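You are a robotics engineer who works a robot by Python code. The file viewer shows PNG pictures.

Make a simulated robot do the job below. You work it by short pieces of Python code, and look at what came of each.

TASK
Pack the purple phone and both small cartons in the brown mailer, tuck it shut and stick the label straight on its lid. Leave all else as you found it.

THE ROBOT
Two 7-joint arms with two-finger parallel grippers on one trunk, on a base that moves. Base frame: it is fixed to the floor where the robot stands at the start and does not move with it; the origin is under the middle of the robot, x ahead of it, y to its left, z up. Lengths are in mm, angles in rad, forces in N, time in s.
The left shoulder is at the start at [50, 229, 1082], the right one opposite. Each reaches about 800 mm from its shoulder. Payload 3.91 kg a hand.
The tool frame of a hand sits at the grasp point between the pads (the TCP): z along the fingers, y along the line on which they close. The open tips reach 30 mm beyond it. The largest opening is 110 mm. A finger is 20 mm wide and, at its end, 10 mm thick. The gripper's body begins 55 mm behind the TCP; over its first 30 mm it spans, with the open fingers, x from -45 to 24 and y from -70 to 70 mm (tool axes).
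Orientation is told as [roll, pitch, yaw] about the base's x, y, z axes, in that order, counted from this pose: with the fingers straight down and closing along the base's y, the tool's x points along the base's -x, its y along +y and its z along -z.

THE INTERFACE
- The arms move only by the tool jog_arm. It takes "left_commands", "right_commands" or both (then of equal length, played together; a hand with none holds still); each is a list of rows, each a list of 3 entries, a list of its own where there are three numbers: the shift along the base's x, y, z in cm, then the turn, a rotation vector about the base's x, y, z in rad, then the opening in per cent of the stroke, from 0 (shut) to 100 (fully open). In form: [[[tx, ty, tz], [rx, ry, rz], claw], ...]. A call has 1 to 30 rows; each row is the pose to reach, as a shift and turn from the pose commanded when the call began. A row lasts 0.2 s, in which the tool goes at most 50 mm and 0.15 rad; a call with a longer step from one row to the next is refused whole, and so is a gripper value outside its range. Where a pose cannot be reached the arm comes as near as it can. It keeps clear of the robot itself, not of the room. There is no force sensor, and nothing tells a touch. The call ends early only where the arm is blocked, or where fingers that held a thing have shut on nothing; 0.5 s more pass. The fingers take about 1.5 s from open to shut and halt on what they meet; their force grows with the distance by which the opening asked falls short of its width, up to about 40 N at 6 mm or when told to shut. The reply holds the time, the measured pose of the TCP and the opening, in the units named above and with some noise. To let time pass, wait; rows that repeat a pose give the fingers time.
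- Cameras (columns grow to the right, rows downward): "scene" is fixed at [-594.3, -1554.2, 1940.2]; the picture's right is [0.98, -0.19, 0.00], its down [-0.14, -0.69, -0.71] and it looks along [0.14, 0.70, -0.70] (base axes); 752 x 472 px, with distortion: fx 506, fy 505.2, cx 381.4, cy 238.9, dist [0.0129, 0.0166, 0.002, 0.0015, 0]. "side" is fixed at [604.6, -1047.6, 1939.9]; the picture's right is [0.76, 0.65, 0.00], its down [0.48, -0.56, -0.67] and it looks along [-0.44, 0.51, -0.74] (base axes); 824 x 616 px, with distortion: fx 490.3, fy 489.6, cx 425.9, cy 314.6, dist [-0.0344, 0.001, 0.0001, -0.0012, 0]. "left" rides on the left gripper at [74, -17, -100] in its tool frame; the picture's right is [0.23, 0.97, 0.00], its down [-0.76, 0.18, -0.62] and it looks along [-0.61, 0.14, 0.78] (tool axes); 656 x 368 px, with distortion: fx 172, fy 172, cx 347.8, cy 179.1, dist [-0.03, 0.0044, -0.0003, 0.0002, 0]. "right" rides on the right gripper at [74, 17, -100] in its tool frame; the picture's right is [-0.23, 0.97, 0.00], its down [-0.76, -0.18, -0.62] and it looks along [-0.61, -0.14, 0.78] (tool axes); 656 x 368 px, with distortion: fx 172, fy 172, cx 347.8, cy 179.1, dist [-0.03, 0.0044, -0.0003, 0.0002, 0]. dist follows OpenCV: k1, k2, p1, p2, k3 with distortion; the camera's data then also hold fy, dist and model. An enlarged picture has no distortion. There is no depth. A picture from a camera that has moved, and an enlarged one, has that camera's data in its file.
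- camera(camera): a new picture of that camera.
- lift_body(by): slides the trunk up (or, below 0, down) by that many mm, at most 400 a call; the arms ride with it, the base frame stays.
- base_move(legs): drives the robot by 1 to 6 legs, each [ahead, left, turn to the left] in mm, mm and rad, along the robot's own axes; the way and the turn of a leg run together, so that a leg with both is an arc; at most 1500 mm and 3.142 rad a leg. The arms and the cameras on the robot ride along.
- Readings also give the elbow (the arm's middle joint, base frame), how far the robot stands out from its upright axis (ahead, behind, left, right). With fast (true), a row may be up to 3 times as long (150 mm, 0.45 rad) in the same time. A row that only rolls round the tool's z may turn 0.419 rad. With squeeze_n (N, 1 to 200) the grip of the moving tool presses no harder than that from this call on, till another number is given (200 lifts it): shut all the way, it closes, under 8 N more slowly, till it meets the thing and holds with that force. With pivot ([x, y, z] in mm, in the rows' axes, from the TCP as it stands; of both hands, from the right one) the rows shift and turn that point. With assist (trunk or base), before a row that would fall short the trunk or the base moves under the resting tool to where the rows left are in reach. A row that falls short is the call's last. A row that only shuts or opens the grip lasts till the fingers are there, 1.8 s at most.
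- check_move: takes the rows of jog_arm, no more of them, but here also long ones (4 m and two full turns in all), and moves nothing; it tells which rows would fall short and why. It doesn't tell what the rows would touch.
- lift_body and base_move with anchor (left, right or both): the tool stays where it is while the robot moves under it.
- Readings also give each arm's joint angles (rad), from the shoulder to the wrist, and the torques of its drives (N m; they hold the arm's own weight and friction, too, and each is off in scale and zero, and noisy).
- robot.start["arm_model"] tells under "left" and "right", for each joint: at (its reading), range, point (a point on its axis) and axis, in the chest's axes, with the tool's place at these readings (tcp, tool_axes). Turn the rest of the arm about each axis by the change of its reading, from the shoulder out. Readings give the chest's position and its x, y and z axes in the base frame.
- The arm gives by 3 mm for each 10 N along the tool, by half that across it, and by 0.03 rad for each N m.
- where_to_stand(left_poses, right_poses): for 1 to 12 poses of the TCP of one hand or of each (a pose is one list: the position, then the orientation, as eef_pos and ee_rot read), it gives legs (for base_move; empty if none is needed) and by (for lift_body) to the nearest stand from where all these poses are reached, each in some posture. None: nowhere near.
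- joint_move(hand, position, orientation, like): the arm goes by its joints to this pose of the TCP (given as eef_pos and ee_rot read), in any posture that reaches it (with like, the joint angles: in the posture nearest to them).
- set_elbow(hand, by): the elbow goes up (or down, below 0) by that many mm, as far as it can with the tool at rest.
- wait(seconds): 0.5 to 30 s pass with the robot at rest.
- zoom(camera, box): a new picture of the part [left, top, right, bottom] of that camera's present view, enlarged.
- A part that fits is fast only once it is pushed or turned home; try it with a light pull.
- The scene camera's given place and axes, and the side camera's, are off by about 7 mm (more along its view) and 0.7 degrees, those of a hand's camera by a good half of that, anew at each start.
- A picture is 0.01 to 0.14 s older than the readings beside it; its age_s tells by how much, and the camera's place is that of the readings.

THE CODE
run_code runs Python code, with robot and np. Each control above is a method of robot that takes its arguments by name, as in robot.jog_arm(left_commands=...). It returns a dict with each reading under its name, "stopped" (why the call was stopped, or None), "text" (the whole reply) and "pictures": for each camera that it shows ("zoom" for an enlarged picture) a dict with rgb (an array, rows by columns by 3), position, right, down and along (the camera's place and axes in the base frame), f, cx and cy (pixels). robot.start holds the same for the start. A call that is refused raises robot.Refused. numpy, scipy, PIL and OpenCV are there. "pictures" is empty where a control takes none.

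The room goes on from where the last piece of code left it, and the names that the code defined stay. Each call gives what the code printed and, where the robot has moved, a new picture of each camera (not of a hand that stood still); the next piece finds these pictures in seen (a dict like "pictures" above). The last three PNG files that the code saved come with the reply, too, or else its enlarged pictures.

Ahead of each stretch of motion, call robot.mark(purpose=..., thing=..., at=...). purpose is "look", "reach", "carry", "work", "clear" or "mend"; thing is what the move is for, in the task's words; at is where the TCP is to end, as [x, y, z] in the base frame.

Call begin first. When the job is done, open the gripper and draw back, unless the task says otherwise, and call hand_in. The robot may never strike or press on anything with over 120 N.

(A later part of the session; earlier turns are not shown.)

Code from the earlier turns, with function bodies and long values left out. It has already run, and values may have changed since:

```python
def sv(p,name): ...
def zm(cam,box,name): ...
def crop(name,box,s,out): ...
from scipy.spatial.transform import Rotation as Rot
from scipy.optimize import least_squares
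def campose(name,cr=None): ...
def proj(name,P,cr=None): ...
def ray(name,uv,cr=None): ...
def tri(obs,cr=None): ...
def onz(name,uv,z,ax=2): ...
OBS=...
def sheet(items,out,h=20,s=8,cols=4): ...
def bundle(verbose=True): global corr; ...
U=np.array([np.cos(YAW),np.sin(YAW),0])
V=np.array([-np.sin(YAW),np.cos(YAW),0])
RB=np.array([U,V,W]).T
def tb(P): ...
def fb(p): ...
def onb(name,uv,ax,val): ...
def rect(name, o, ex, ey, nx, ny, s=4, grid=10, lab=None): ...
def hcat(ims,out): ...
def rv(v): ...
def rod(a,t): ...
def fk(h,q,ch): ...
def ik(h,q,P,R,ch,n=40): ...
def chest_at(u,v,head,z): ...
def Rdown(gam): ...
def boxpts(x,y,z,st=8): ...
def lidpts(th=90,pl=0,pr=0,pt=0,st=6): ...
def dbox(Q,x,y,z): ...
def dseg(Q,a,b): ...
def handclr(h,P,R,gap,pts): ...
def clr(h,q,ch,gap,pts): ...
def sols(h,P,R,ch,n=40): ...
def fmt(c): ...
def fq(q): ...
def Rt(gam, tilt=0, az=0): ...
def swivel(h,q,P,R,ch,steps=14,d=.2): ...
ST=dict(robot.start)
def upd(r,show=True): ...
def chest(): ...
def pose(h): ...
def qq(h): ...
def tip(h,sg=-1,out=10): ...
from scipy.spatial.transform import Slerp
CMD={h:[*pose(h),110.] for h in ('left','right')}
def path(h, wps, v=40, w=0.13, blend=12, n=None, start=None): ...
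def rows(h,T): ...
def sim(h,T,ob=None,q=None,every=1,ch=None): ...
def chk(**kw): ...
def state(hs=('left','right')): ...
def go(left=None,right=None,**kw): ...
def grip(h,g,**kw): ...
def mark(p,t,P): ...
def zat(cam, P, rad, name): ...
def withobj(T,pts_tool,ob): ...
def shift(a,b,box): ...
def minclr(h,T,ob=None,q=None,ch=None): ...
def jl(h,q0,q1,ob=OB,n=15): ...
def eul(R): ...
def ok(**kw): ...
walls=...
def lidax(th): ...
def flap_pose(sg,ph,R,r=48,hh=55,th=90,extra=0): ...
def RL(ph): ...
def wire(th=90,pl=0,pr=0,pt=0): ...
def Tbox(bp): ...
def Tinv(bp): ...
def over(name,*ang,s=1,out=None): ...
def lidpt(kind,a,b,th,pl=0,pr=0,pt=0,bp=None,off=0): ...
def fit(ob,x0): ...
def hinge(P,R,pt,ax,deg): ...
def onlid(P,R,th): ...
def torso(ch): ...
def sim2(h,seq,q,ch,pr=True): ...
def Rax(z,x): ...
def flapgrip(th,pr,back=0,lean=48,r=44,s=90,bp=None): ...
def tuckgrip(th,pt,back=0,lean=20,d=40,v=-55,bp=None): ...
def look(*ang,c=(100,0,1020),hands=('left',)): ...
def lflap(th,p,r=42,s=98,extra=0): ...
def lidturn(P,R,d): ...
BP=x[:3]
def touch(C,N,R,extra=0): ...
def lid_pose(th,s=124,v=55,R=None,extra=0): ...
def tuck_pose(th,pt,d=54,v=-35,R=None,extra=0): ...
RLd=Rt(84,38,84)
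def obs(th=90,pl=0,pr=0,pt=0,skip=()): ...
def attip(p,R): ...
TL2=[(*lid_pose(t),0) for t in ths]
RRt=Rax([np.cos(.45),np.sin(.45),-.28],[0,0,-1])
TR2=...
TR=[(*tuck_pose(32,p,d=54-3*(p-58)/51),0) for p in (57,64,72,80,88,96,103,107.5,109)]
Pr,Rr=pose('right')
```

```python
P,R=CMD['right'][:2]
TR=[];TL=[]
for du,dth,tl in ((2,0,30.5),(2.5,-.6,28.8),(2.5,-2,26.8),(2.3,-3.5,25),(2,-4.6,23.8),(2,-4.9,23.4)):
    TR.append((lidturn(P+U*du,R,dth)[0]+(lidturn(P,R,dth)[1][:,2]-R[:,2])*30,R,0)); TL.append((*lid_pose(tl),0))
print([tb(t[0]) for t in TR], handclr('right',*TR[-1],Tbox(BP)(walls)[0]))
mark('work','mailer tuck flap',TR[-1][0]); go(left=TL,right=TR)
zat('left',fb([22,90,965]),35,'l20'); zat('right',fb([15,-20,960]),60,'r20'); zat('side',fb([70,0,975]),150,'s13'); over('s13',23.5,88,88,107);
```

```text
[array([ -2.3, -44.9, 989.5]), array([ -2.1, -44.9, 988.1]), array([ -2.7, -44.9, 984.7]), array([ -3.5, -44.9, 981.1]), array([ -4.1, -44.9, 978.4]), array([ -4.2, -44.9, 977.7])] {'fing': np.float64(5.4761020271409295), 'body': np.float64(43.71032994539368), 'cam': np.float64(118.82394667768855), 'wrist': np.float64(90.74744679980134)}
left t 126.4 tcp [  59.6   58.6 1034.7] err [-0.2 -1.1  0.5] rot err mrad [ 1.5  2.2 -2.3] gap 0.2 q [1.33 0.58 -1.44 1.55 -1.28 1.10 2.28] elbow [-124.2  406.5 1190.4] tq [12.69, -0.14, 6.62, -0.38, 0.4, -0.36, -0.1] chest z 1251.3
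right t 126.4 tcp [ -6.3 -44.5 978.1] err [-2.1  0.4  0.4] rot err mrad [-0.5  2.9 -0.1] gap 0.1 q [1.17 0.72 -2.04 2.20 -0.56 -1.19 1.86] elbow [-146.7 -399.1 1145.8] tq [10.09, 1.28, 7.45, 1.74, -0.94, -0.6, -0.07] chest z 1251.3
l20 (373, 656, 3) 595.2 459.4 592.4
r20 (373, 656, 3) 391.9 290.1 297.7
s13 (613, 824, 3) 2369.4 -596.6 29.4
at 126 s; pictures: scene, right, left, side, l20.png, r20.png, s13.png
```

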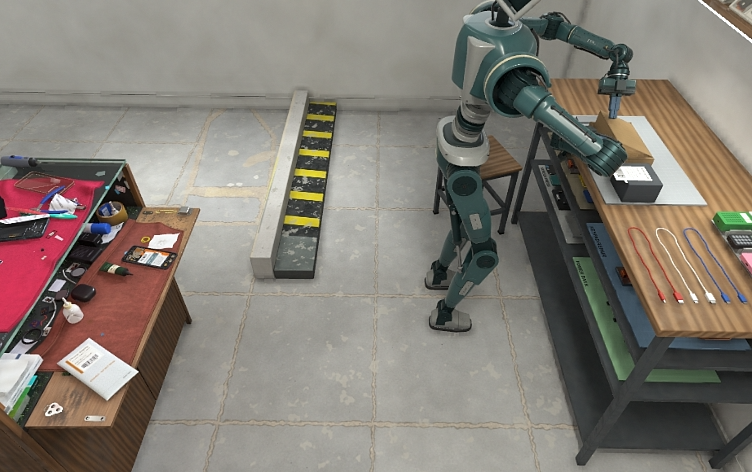

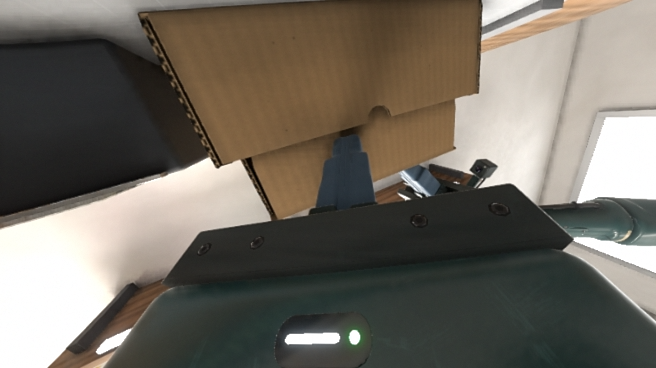

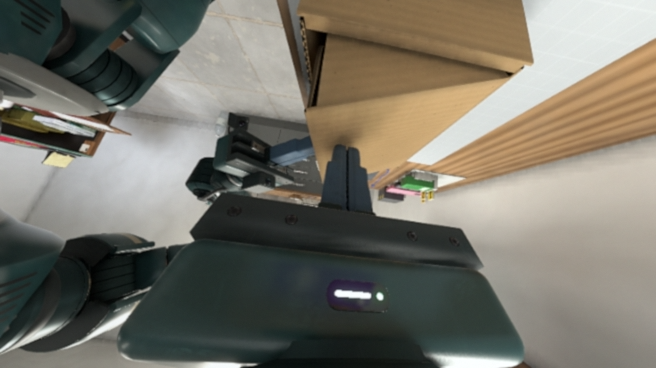

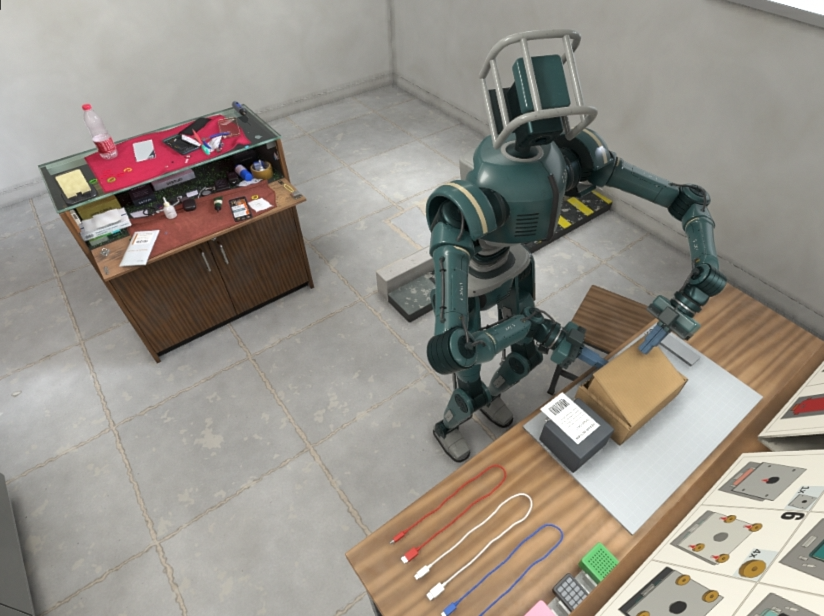

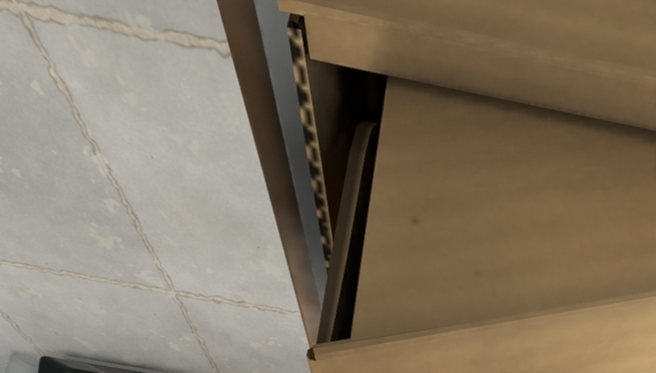

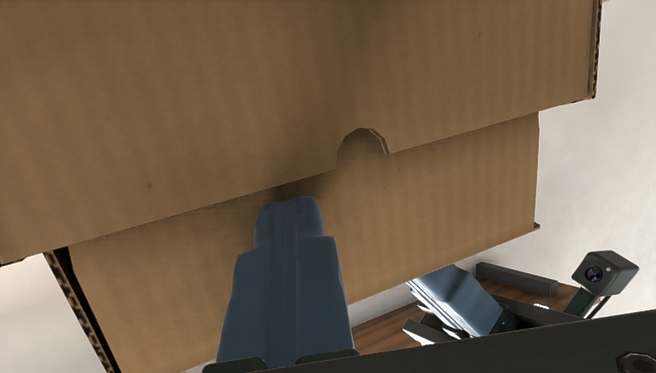

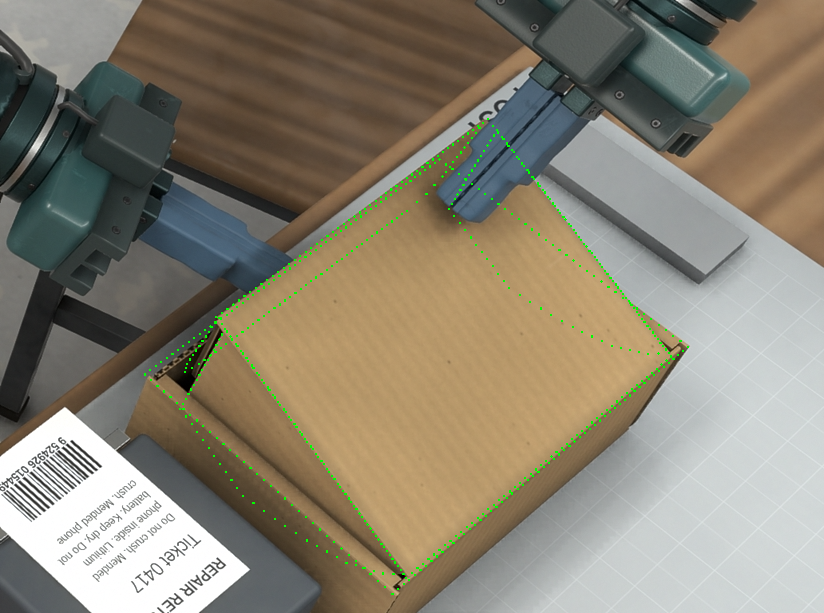

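```python
P,R=CMD['right'][:2]
TR=[(P-U*d,R,0) for d in (6,16,26,32,34)]
TL=[(*lid_pose(t),0) for t in (23.4,22.8,20.5,17,13.5,10,7,4.3,2.2,.7,-.2,-.5)]
if ok(left=TL,right=TR+[TR[-1]]*7):
    mark('work','mailer lid',TL[-1][0]); go(left=TL,right=TR)
    zat('left',fb([70,90,955]),65,'l20'); zat('right',fb([15,-20,950]),70,'r20'); zat('side',fb([70,0,945]),150,'s13')
```

```text
check: every row is in reach
left t 129.1 tcp [ 40.2  60.4 983.5] err [-0.2 -0.3 -0.5] rot err mrad [-0.7  0.9 -3.1] gap 0.3 q [1.24 0.61 -1.48 1.59 -1.34 1.00 2.26] elbow [-134.7  411.9 1167.8] tq [11.02, -0.16, 5.45, 0.49, 0.38, -0.15, -0.07] chest z 1250.4
right t 129.1 tcp [-39.4 -45.8 977.1] err [-1.2 -0.9 -0.6] rot err mrad [-1.8  4.4 -2. ] gap 0.1 q [1.13 0.72 -2.07 2.28 -0.61 -1.28 1.83] elbow [-154.2 -399.2 1136.1] tq [9.08, 1.5, 6.37, 2.9, -1.21, -0.37, -0.09] chest z 1250.4
l20 (373, 656, 3) 310.7 232.7 274.9
r20 (373, 656, 3) 403.1 336.3 329.8
s13 (613, 824, 3) 2414.4 -598.3 -11.0
at 129 s; pictures: scene, right, left, side, l20.png, r20.png, s13.png
```

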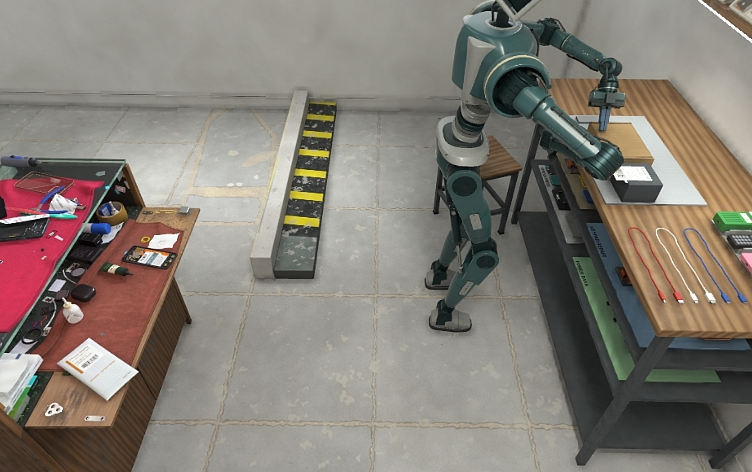

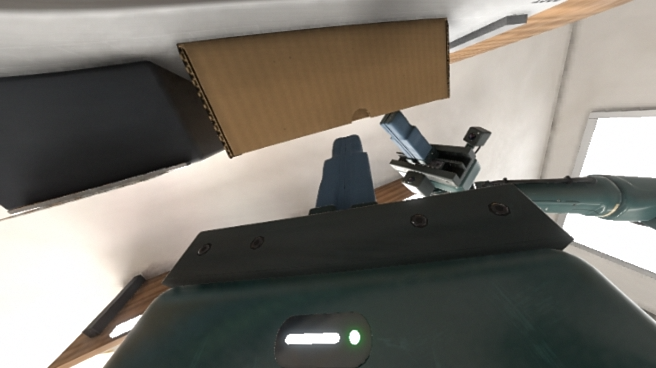

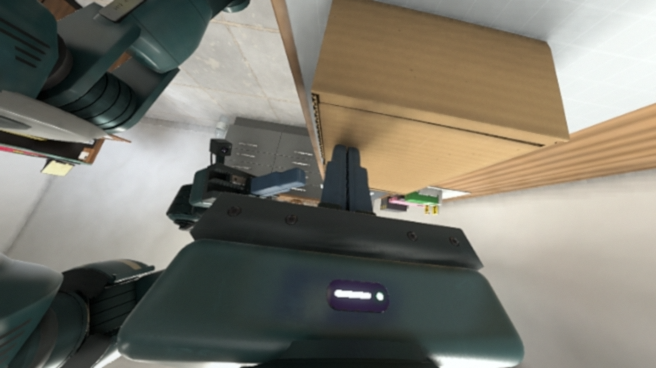

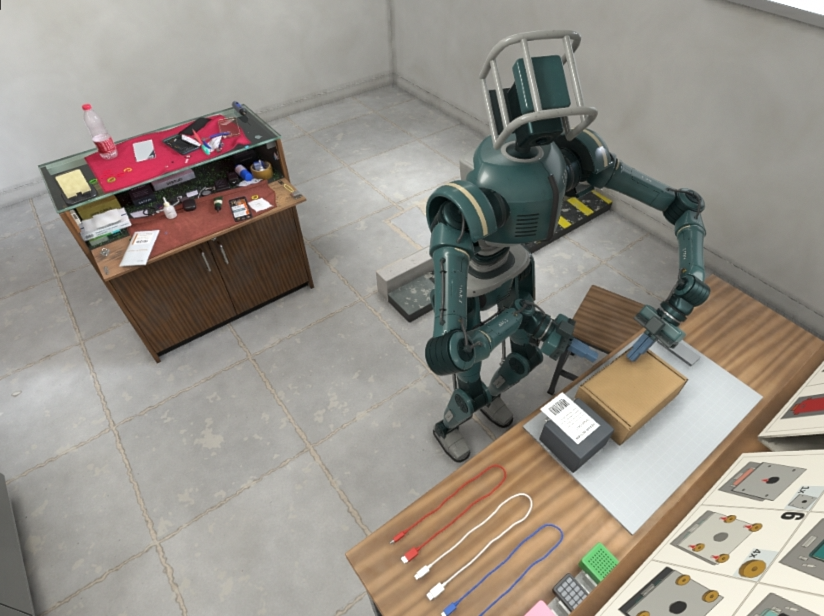

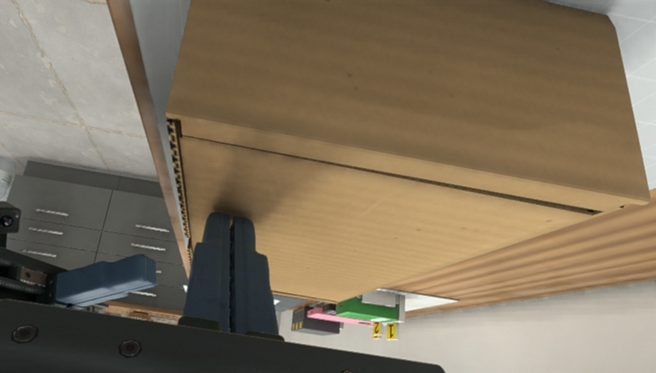

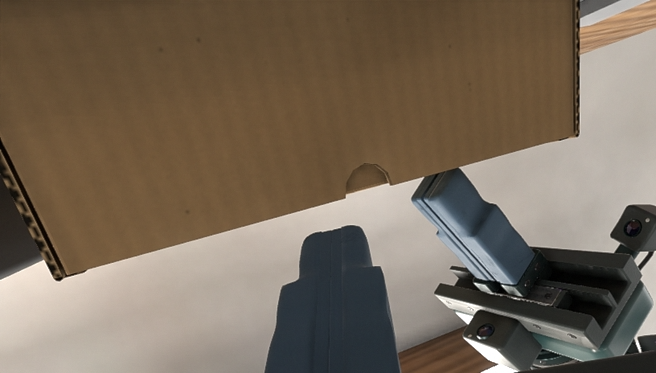

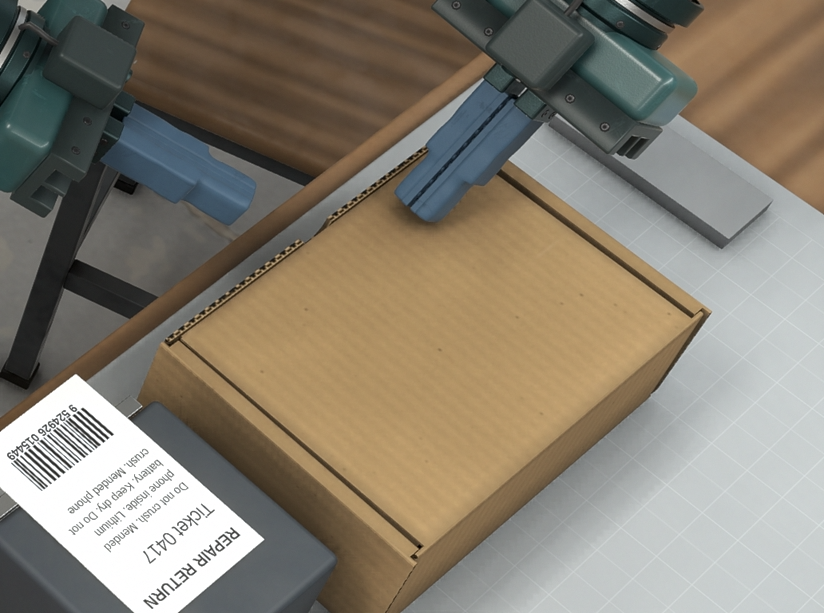

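```python
RLB=Rax([1,0,0],[0,-1,0]); LC=np.array([-2,-203.6,952])
PB=fb(LC+[-10,0,0]); PBpre=fb(LC+[-42,0,0])
TR=path('right',[(fb([-55,-120,968]),Slerp([0,1],Rot.from_matrix([RRt,RLB]))(.5).as_matrix(),20),(PBpre,RLB,26)],blend=20)
P=CMD['left'][0]
TL=path('left',[(P+[0,0,14],RLd,0),(*lid_pose(0,s=35,v=60,extra=48),0)],v=18,blend=6)
sim('right',TR+[(PB,RLB,26)],obs(0,90,90,90))
if ok(right=TR+[(PB,RLB,26)]) and ok(left=TL) and minclr('right',TR,obs(0,90,90,90))>10:
    mark('clear','mailer lid',TL[-1][0]); go(left=TL)
    zat('right',fb([15,-20,950]),70,'r20'); zat('left',fb([80,30,955]),85,'l20'); zat('side',fb([70,0,945]),150,'s13')
```

```text
0 [-39.8 -52.2 976.8] [1.13 0.72 -2.09 2.28 -0.61 -1.32 1.76]  [-153. -402. 1138.] fing:23 body:75 cam:118 wrist:125 fore:175 upper:230
1 [-42.5 -63.9 975.2] [1.15 0.73 -2.13 2.30 -0.60 -1.38 1.66]  [-152. -403. 1141.] fing:24 body:77 cam:118 wrist:128 fore:179 upper:232
2 [-45.1 -76.  973.7] [1.16 0.73 -2.16 2.31 -0.61 -1.44 1.56]  [-152. -404. 1143.] fing:26 body:81 cam:118 wrist:129 fore:183 upper:234
3 [-47.8 -87.8 972.2] [1.17 0.73 -2.20 2.31 -0.62 -1.50 1.46]  [-152. -404. 1145.] fing:27 body:87 cam:119 wrist:131 fore:185 upper:235
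4 [-50.5 -99.8 970.6] [1.17 0.73 -2.23 2.32 -0.64 -1.56 1.36]  [-152. -405. 1145.] fing:29 body:94 cam:120 wrist:133 fore:187 upper:236
5 [ -53.  -111.6  969.1] [1.18 0.73 -2.27 2.32 -0.66 -1.62 1.27]  [-152. -405. 1146.] fing:32 body:100 cam:121 wrist:134 fore:188 upper:236
6 [ -54.1 -124.2  967.1] [1.18 0.73 -2.31 2.31 -0.68 -1.67 1.18]  [-152. -405. 1147.] fing:35 body:99 cam:122 wrist:134 fore:188 upper:237
7 [ -52.7 -137.2  964.7] [1.19 0.73 -2.34 2.29 -0.70 -1.71 1.10]  [-152. -406. 1148.] fing:28 body:93 cam:120 wrist:132 fore:187 upper:239
8 [ -51.  -150.6  962.2] [1.20 0.74 -2.38 2.26 -0.73 -1.75 1.02]  [-152. -407. 1150.] fing:21 body:87 cam:117 wrist:130 fore:185 upper:240
9 [ -49.3 -163.7  959.6] [1.21 0.74 -2.42 2.24 -0.75 -1.79 0.95]  [-152. -408. 1152.] fing:19 body:81 cam:116 wrist:126 fore:183 upper:242
10 [ -47.5 -177.1  957.1] [1.21 0.74 -2.46 2.21 -0.78 -1.83 0.87]  [-152. -409. 1153.] fing:18 body:76 cam:114 wrist:121 fore:180 upper:243
11 [ -45.8 -190.2  954.6] [1.22 0.74 -2.50 2.17 -0.80 -1.86 0.80]  [-152. -409. 1154.] fing:17 body:71 cam:113 wrist:116 fore:177 upper:244
12 [ -44.5 -199.7  952.7] [1.22 0.74 -2.53 2.15 -0.82 -1.88 0.75]  [-152. -410. 1155.] fing:17 body:67 cam:113 wrist:112 fore:173 upper:245
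13 [ -44.  -203.6  952. ] [1.22 0.75 -2.53 2.13 -0.84 -1.89 0.72]  [-154. -412. 1154.] fing:17 body:66 cam:113 wrist:110 fore:172 upper:246
14 [ -12.  -203.6  952. ] [1.26 0.74 -2.49 2.08 -0.78 -1.80 0.75]  [-149. -410. 1164.] fing:6 body:36 cam:85 wrist:83 fore:142 upper:250
check: every row is in reach
check: every row is in reach
14 rows; min clear {'fing': (17, 13), 'body': (66, 13), 'cam': (113, 13), 'wrist': (110, 13), 'fore': (172, 13), 'upper': (230, 0)} ikerr 0.000 [1.22 0.75 -2.53 2.13 -0.84 -1.89 0.72]
left t 131.0 tcp [ 129.7   62.5 1032.3] err [-0.2 -1.1 -0.7] rot err mrad [-0.1  6.3 -2.4] gap 0.4 q [1.35 0.42 -1.40 1.16 -1.21 1.21 2.06] elbow [ -97.5  358.5 1190.3] tq [15.77, -0.51, 7.14, -0.26, 0.46, -0.5, -0.08] chest z 1250.4
r20 (373, 656, 3) 401.7 337.5 329.3
l20 (373, 656, 3) 383.6 419.1 350.8
s13 (613, 824, 3) 2414.4 -598.3 -11.0
at 131 s; pictures: scene, left, side, r20.png, l20.png, s13.png
```

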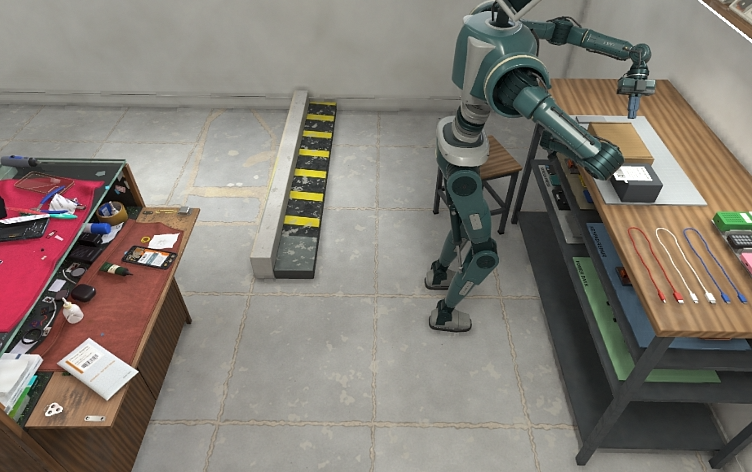

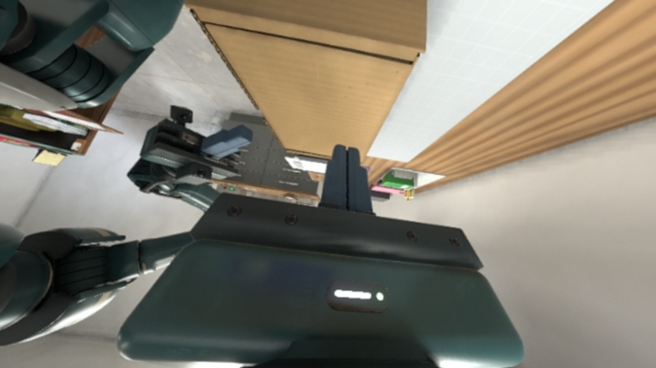

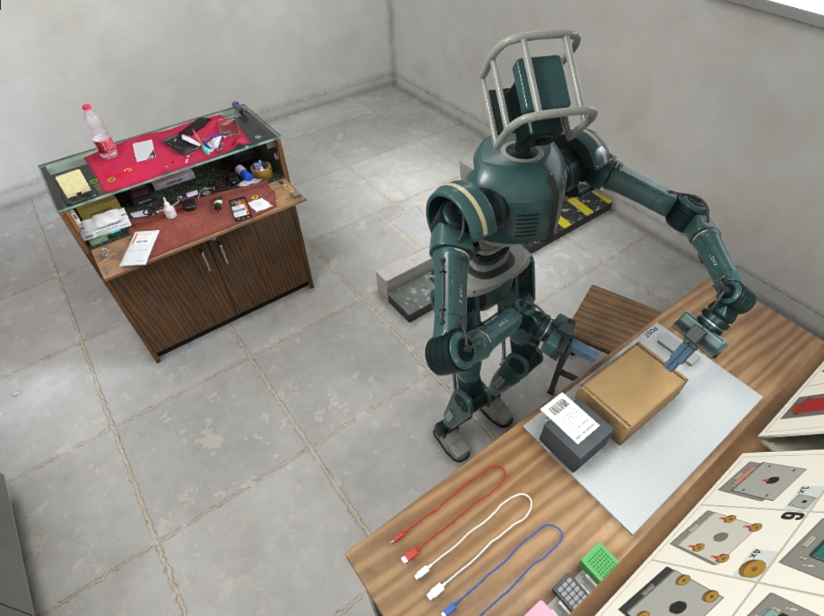

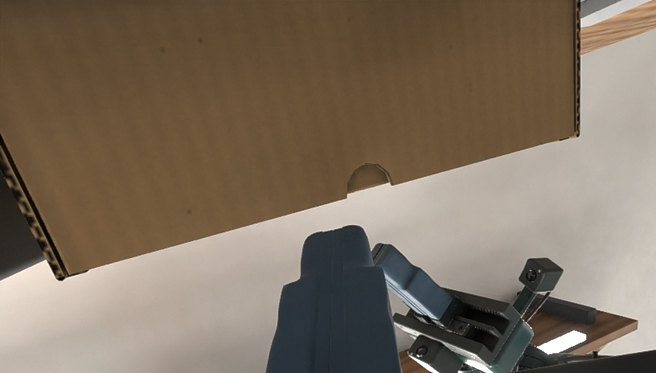

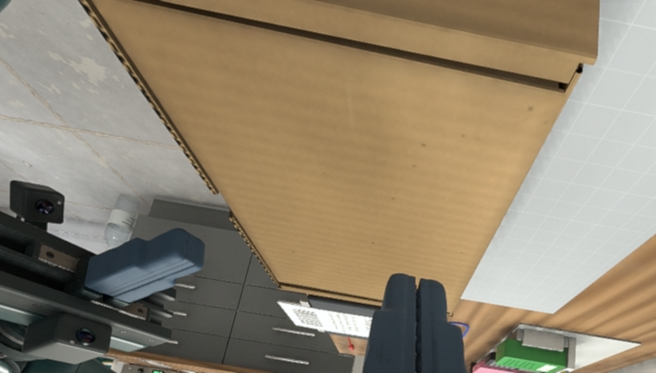

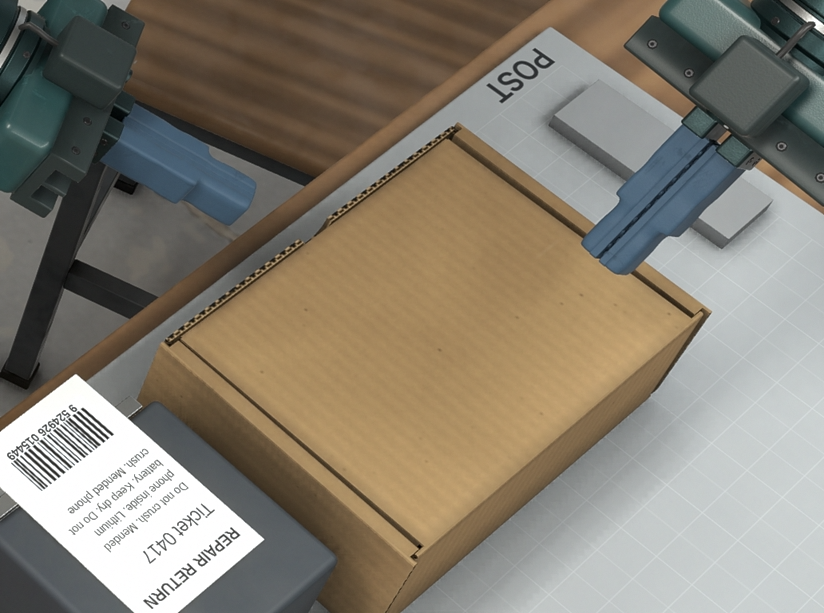

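```python
x=fit([('s13',(163,343),('box',0,-117)),('s13',(416,561),('box',151,-117)),('s13',(711,312),('box',151,117)),('s13',(457,123),('box',0,117))],[*BP,0,90,90,90]); BP=x[:3]
print('lid corners',[tb(Tinv(BP)(onz('s13',uv,954.3))[0]) for uv in [(181,341),(421,547),(692,316),(450,138)]])
mark('reach','label',PB); go(right=TR)
zat('right',fb([10,-204,952]),45,'r20'); zat('side',fb([20,-204,952]),85,'s13'); zat('scene',fb([20,-204,952]),80,'c12')
for k in ('LA','LB','LC','LD'): P=tri(OBS[k])[0]; print(k,tb(P),proj('r20',P),proj('s13',P))
P,R=pose('right'); g=ST['right_finger_gap']/2
print([proj('r20',P+R@[x,y,30]) for x in (10,-10) for y in (-g,g)])
```

```text
box [13.8 -4.5 -0.8] th,pl,pr,pt [ 0. 90. 90. 90.] res [-2.3  0.2 -0.3  4.4  1.4 -1.3  0.5 -1.7]
lid corners [array([   5. , -107.9,  954.3]), array([ 146.5, -107.1,  954.3]), array([146.8, 106.3, 954.3]), array([  4.6, 104.5, 954.3])]
right t 134.3 tcp [ -44.2 -203.6  953. ] err [-0.2 -0.   1. ] rot err mrad [2.  0.8 0.2] gap 24.6 q [0.89 0.95 -2.10 2.13 -1.03 -1.64 0.54] elbow [-224.1 -454.7 1120.3] tq [7.44, 3.44, 4.55, 3.11, -1.17, -0.54, -0.08] chest z 1250.7
r20 (373, 656, 3) 630.9 323.5 358.0
s13 (613, 824, 3) 4059.2 -688.9 -460.0
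c12 (472, 752, 3) 4878.0 -1900.8 876.4
LA [  -1.7 -166.2  951.8] [361.8 336.9] [445.1 187.8]
LB [  -1.7 -242.1  951.2] [290.1  36.8] [262.2 328.4]
LC [ 112.1 -241.9  952.7] [299.  -40.4] [578.8 619.7]
LD [ 112.4 -165.9  951.9] [347.9 170. ] [762.5 466.5]
[array([259.3, 210.6]), array([373.5, 185.4]), array([284.5, 288.3]), array([389.5, 267.1])]
at 134 s; pictures: scene, right, side, r20.png, s13.png, c12.png
```

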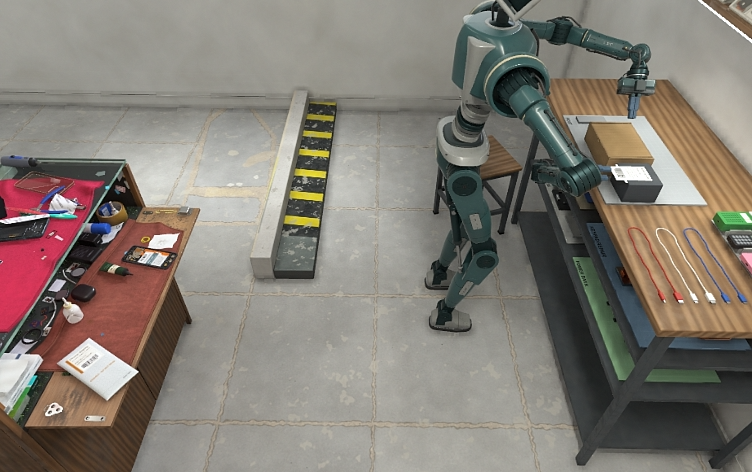

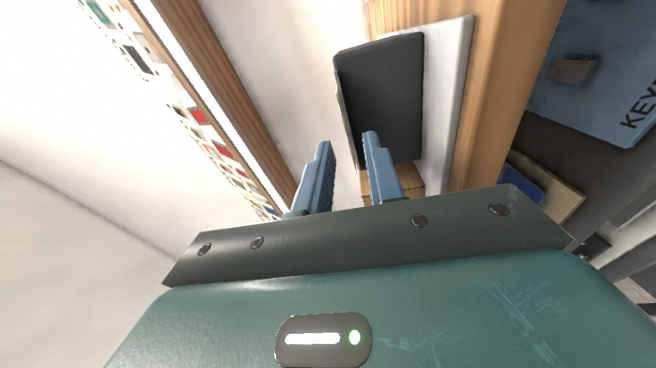

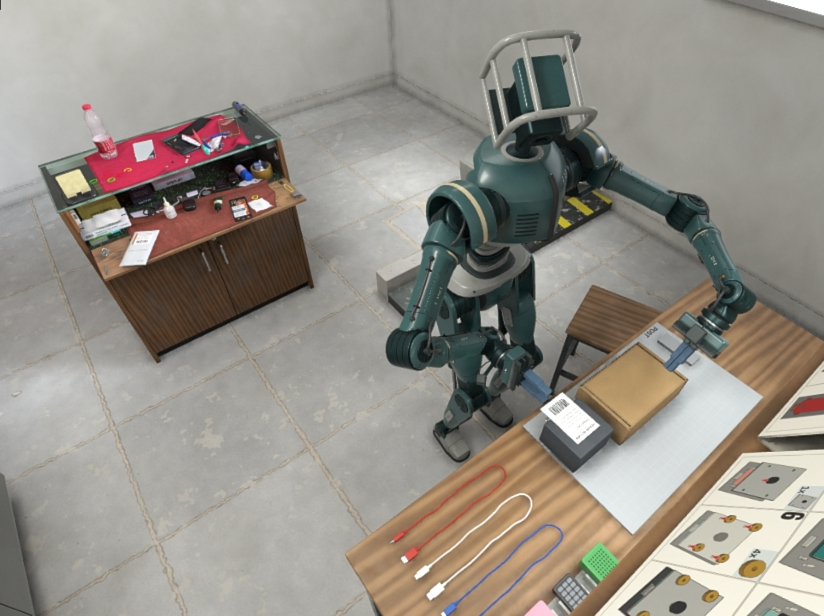

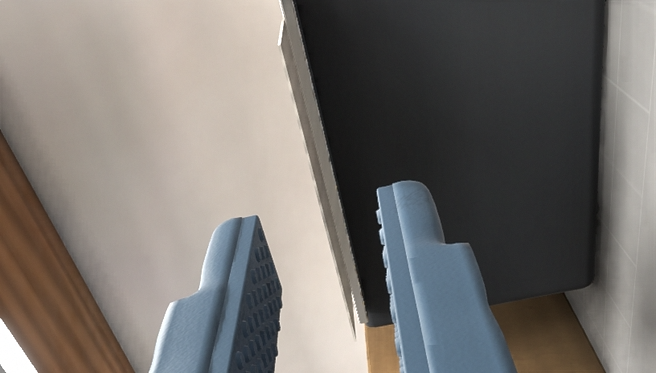

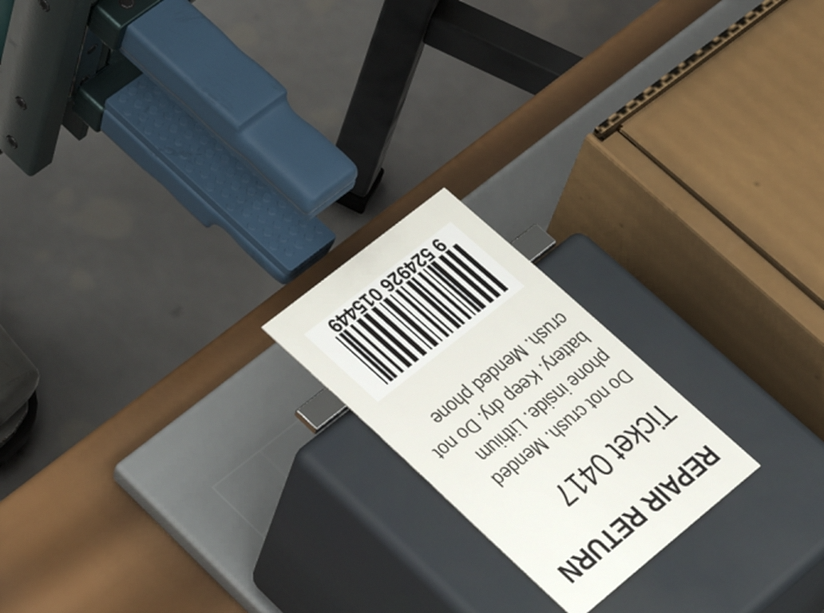

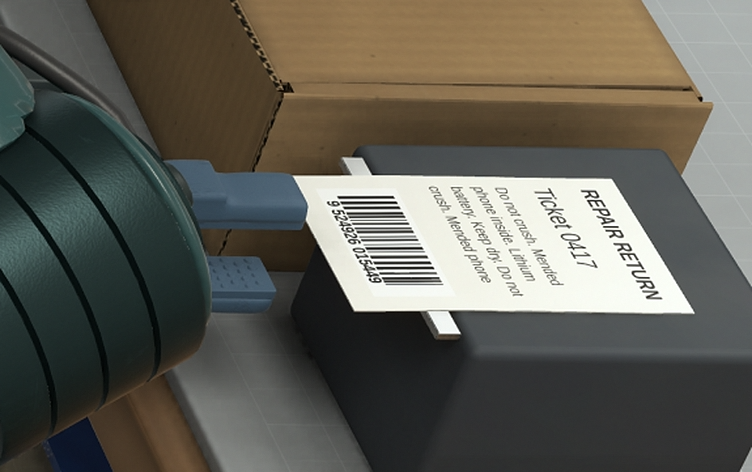

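```python
print('bar',tb(tri({'s13':(296,409),'c12':(436,335)})[0]), [onb('r20',uv,0,-1.7) for uv in [(279,44),(355,340)]])
PB=fb([-12,-204,952.8])
if go(right=path('right',[(PB,RLB,20)],n=4)): grip('right',0,squeeze_n=30)
a=zm('right',[270,40,430,215],'r20'); zat('side',fb([40,-204,952]),85,'s13'); zat('scene',fb([40,-204,952]),80,'c12')
```

```text
bar [  21.9 -253.7  951.2] [array([  -1.7, -241.4,  953.7]), array([  -1.7, -165.6,  953.8])]
right t 135.3 tcp [ -11.9 -205.6  950.4] err [ 0.1 -1.6 -2.4] rot err mrad [2.  0.8 0.2] gap 21.2 q [0.93 0.94 -2.05 2.08 -0.97 -1.56 0.56] elbow [-216.7 -450.7 1126.8] tq [8.17, 2.91, 5.42, 2.73, -1.08, -0.61, -0.09] chest z 1250.7
right t 140.5 tcp [ -11.4 -203.5  952.5] err [ 0.6  0.5 -0.3] rot err mrad [-1.  -5.2  1.2] gap 0.2 q [0.93 0.94 -2.05 2.08 -0.98 -1.56 0.56] elbow [-216.7 -450.7 1126.8] tq [6.7, 3.01, 4.12, 2.58, -0.54, -0.2, -0.07] chest z 1250.7
r20 (373, 656, 3) 359.3 323.2 297.3
s13 (613, 824, 3) 4017.7 -732.0 -502.0
c12 (472, 752, 3) 4878.0 -1957.8 876.4
at 141 s; pictures: scene, right, side, r20.png, s13.png, c12.png
```

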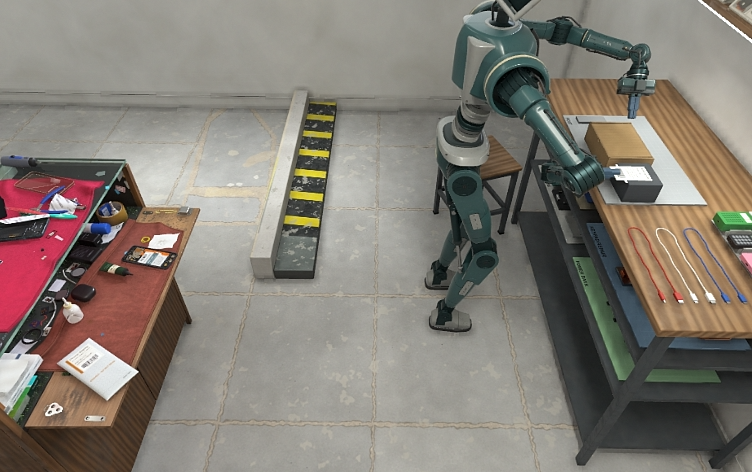

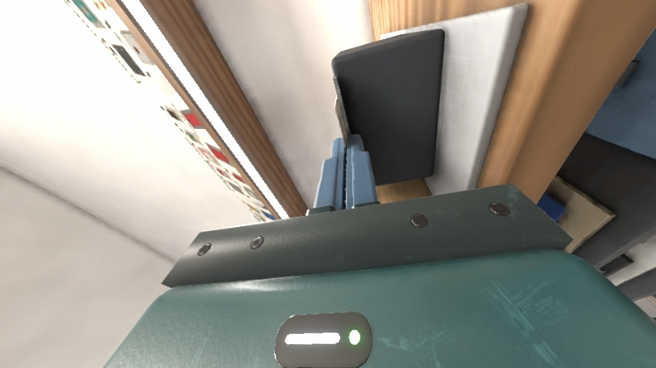

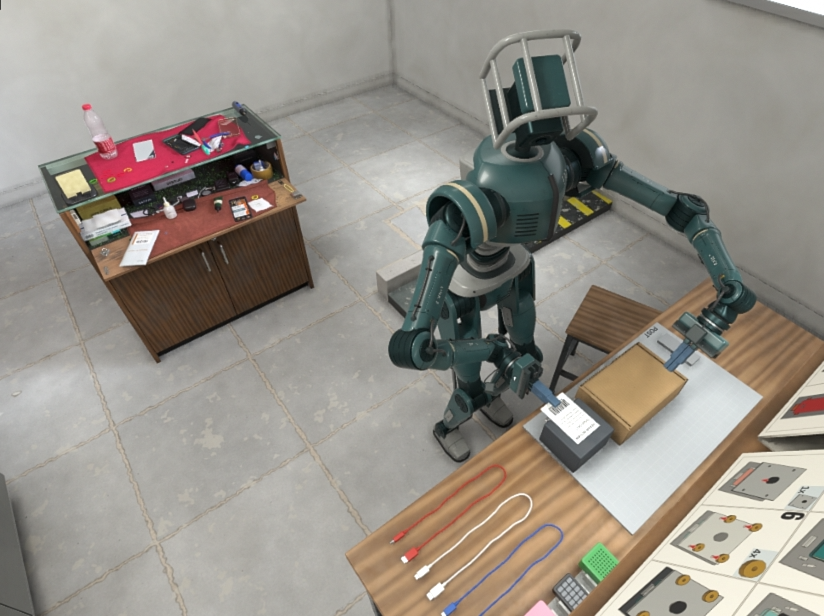

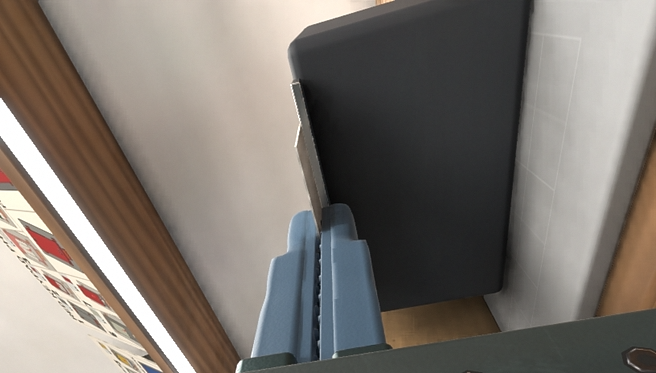

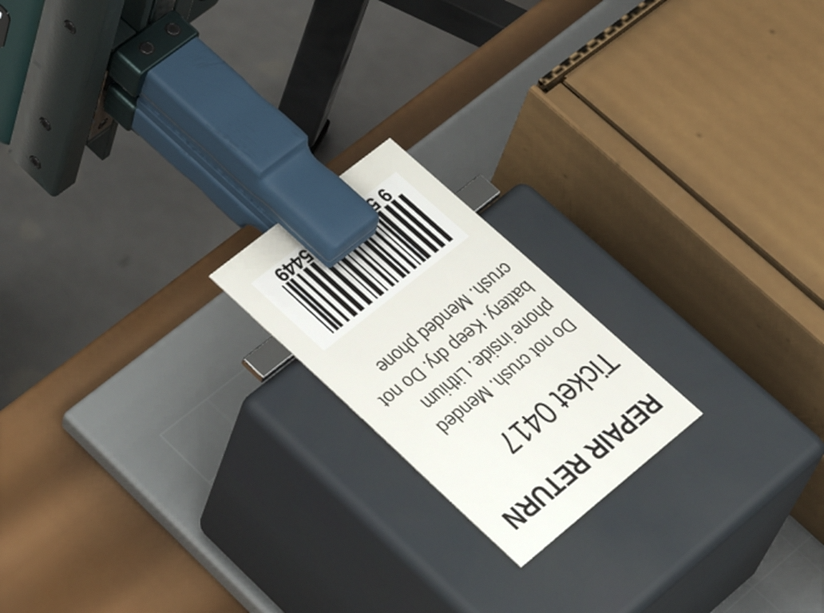

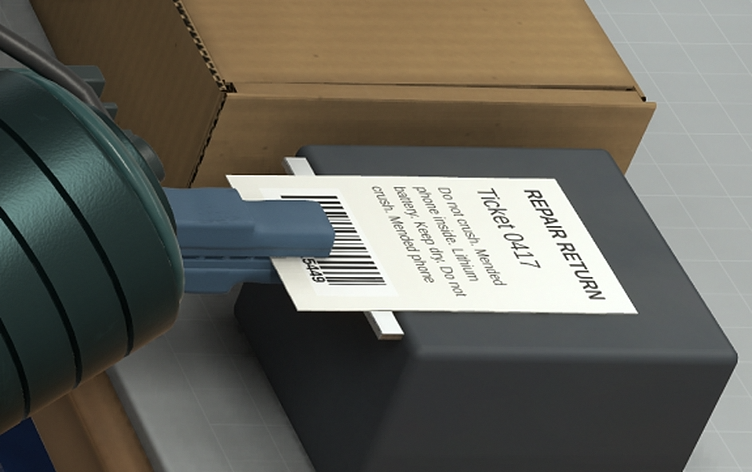

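```python
mark('carry','label',fb([24,-5,973]))
T=[(PB+RB@[du,0,dz],RLB,0) for du,dz in ((-1,2),(-3,4.5),(-6,8),(-10,14),(-13,22),(-14,28),(-14,30))]
if ok(right=T): go(right=T)
a=zm('right',[270,20,430,215],'r20'); zat('side',fb([40,-204,972]),95,'s13'); zat('scene',fb([40,-204,972]),80,'c12')
```

```text
check: every row is in reach
right t 142.2 tcp [ -25.6 -204.   982.6] err [ 0.4  0.  -0.2] rot err mrad [3.  1.8 0.2] gap 0.2 q [0.94 1.00 -2.04 2.21 -0.98 -1.57 0.48] elbow [-228.1 -461.8 1137.2] tq [7.51, 3.21, 5.47, 2.81, -1.2, -0.55, -0.1] chest z 1250.7
r20 (373, 656, 3) 321.2 323.7 305.3
s13 (613, 824, 3) 3567.9 -619.0 -375.1
c12 (472, 752, 3) 4878.0 -1976.6 924.3
at 142 s; pictures: scene, right, side, r20.png, s13.png, c12.png
```

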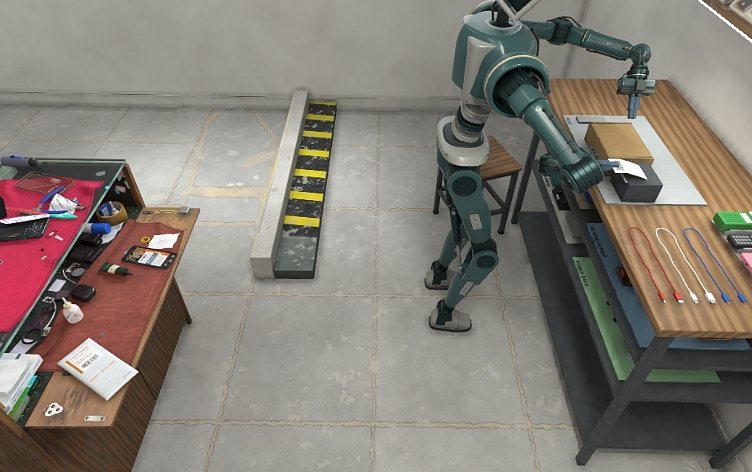

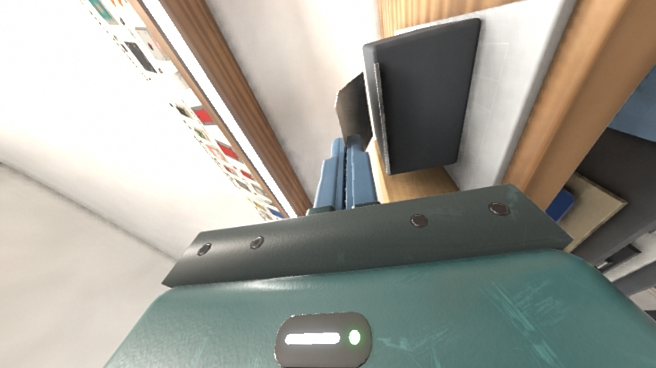

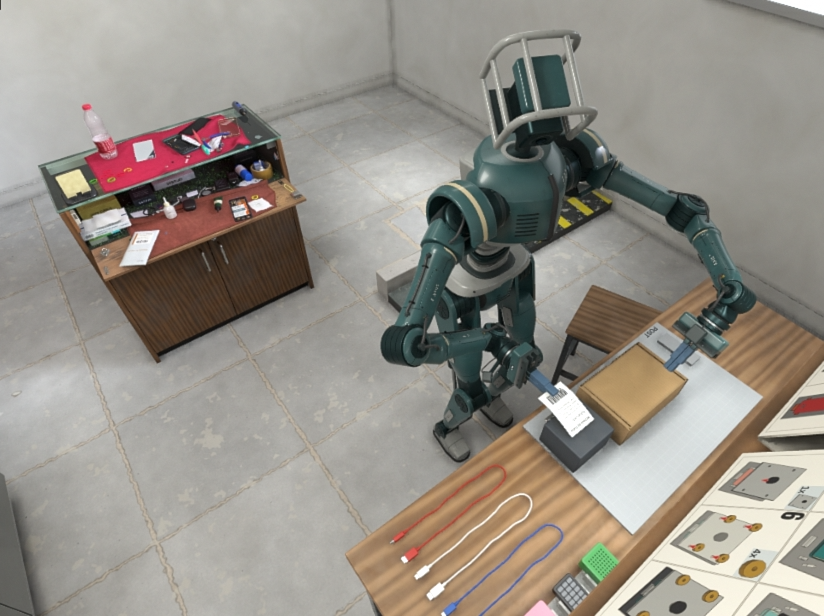

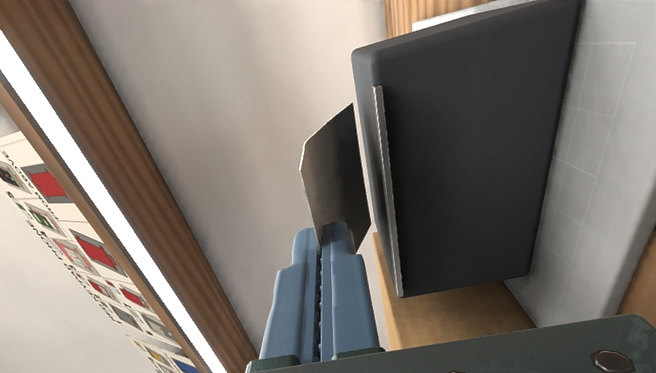

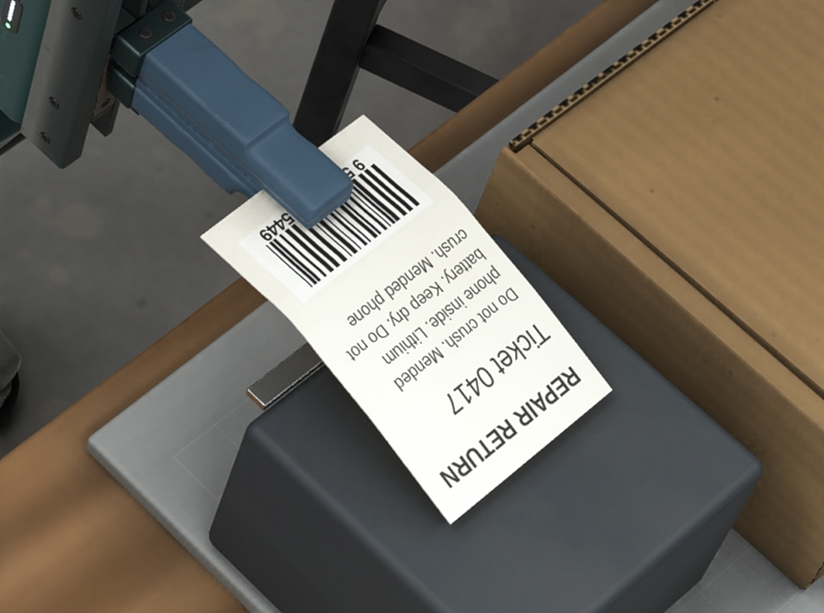

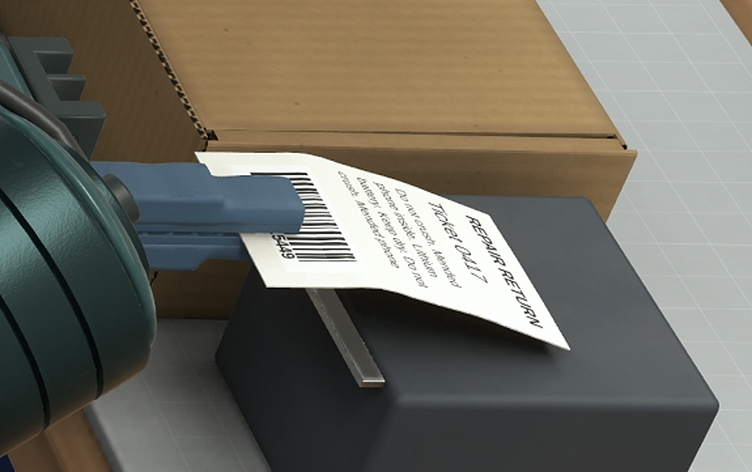

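```python
for lab,o in [('A',{'s13':(365,115),'c12':(194,152)}),('B',{'s13':(201,236),'c12':(266,287)}),('C',{'s13':(451,524),'c12':(570,350)}),('D',{'s13':(612,390),'c12':(489,214)}),('bendB',{'s13':(289,320),'c12':(386,289)})]:
    P,e=tri(o); print(lab,tb(P),e,(P-pose('right')[0])@RB)
```

```text
A [ -15.4 -166.2  981.8] [0.1 0.1] [10.2 37.8 -0.8]
B [ -15.8 -242.3  981.6] [0.1 0.1] [  9.8 -38.3  -1. ]
C [  93.8 -242.3  957.1] [0. 0.] [119.4 -38.4 -25.5]
D [  93.8 -166.9  957.8] [0.2 0.2] [119.4  37.1 -24.8]
bendB [  22.6 -244.1  982.9] [0.4 0.4] [ 48.2 -40.1   0.3]
at 142 s; pictures: none, as the robot has not moved
```

```python
zat('side',fb([85,-5,950]),135,'s17'); zat('scene',fb([85,-5,950]),115,'c14')
hcat([rect(n,fb([0,0,954.3]),V,U,(-140,130),(-5,180),s=3.4) for n in ('s17','c14')],'a.png')
```

```text
s17 (613, 824, 3) 2638.7 -713.4 -61.7
c14 (472, 752, 3) 3669.3 -1332.2 956.1
at 142 s; pictures: s17.png, c14.png, a.png
```

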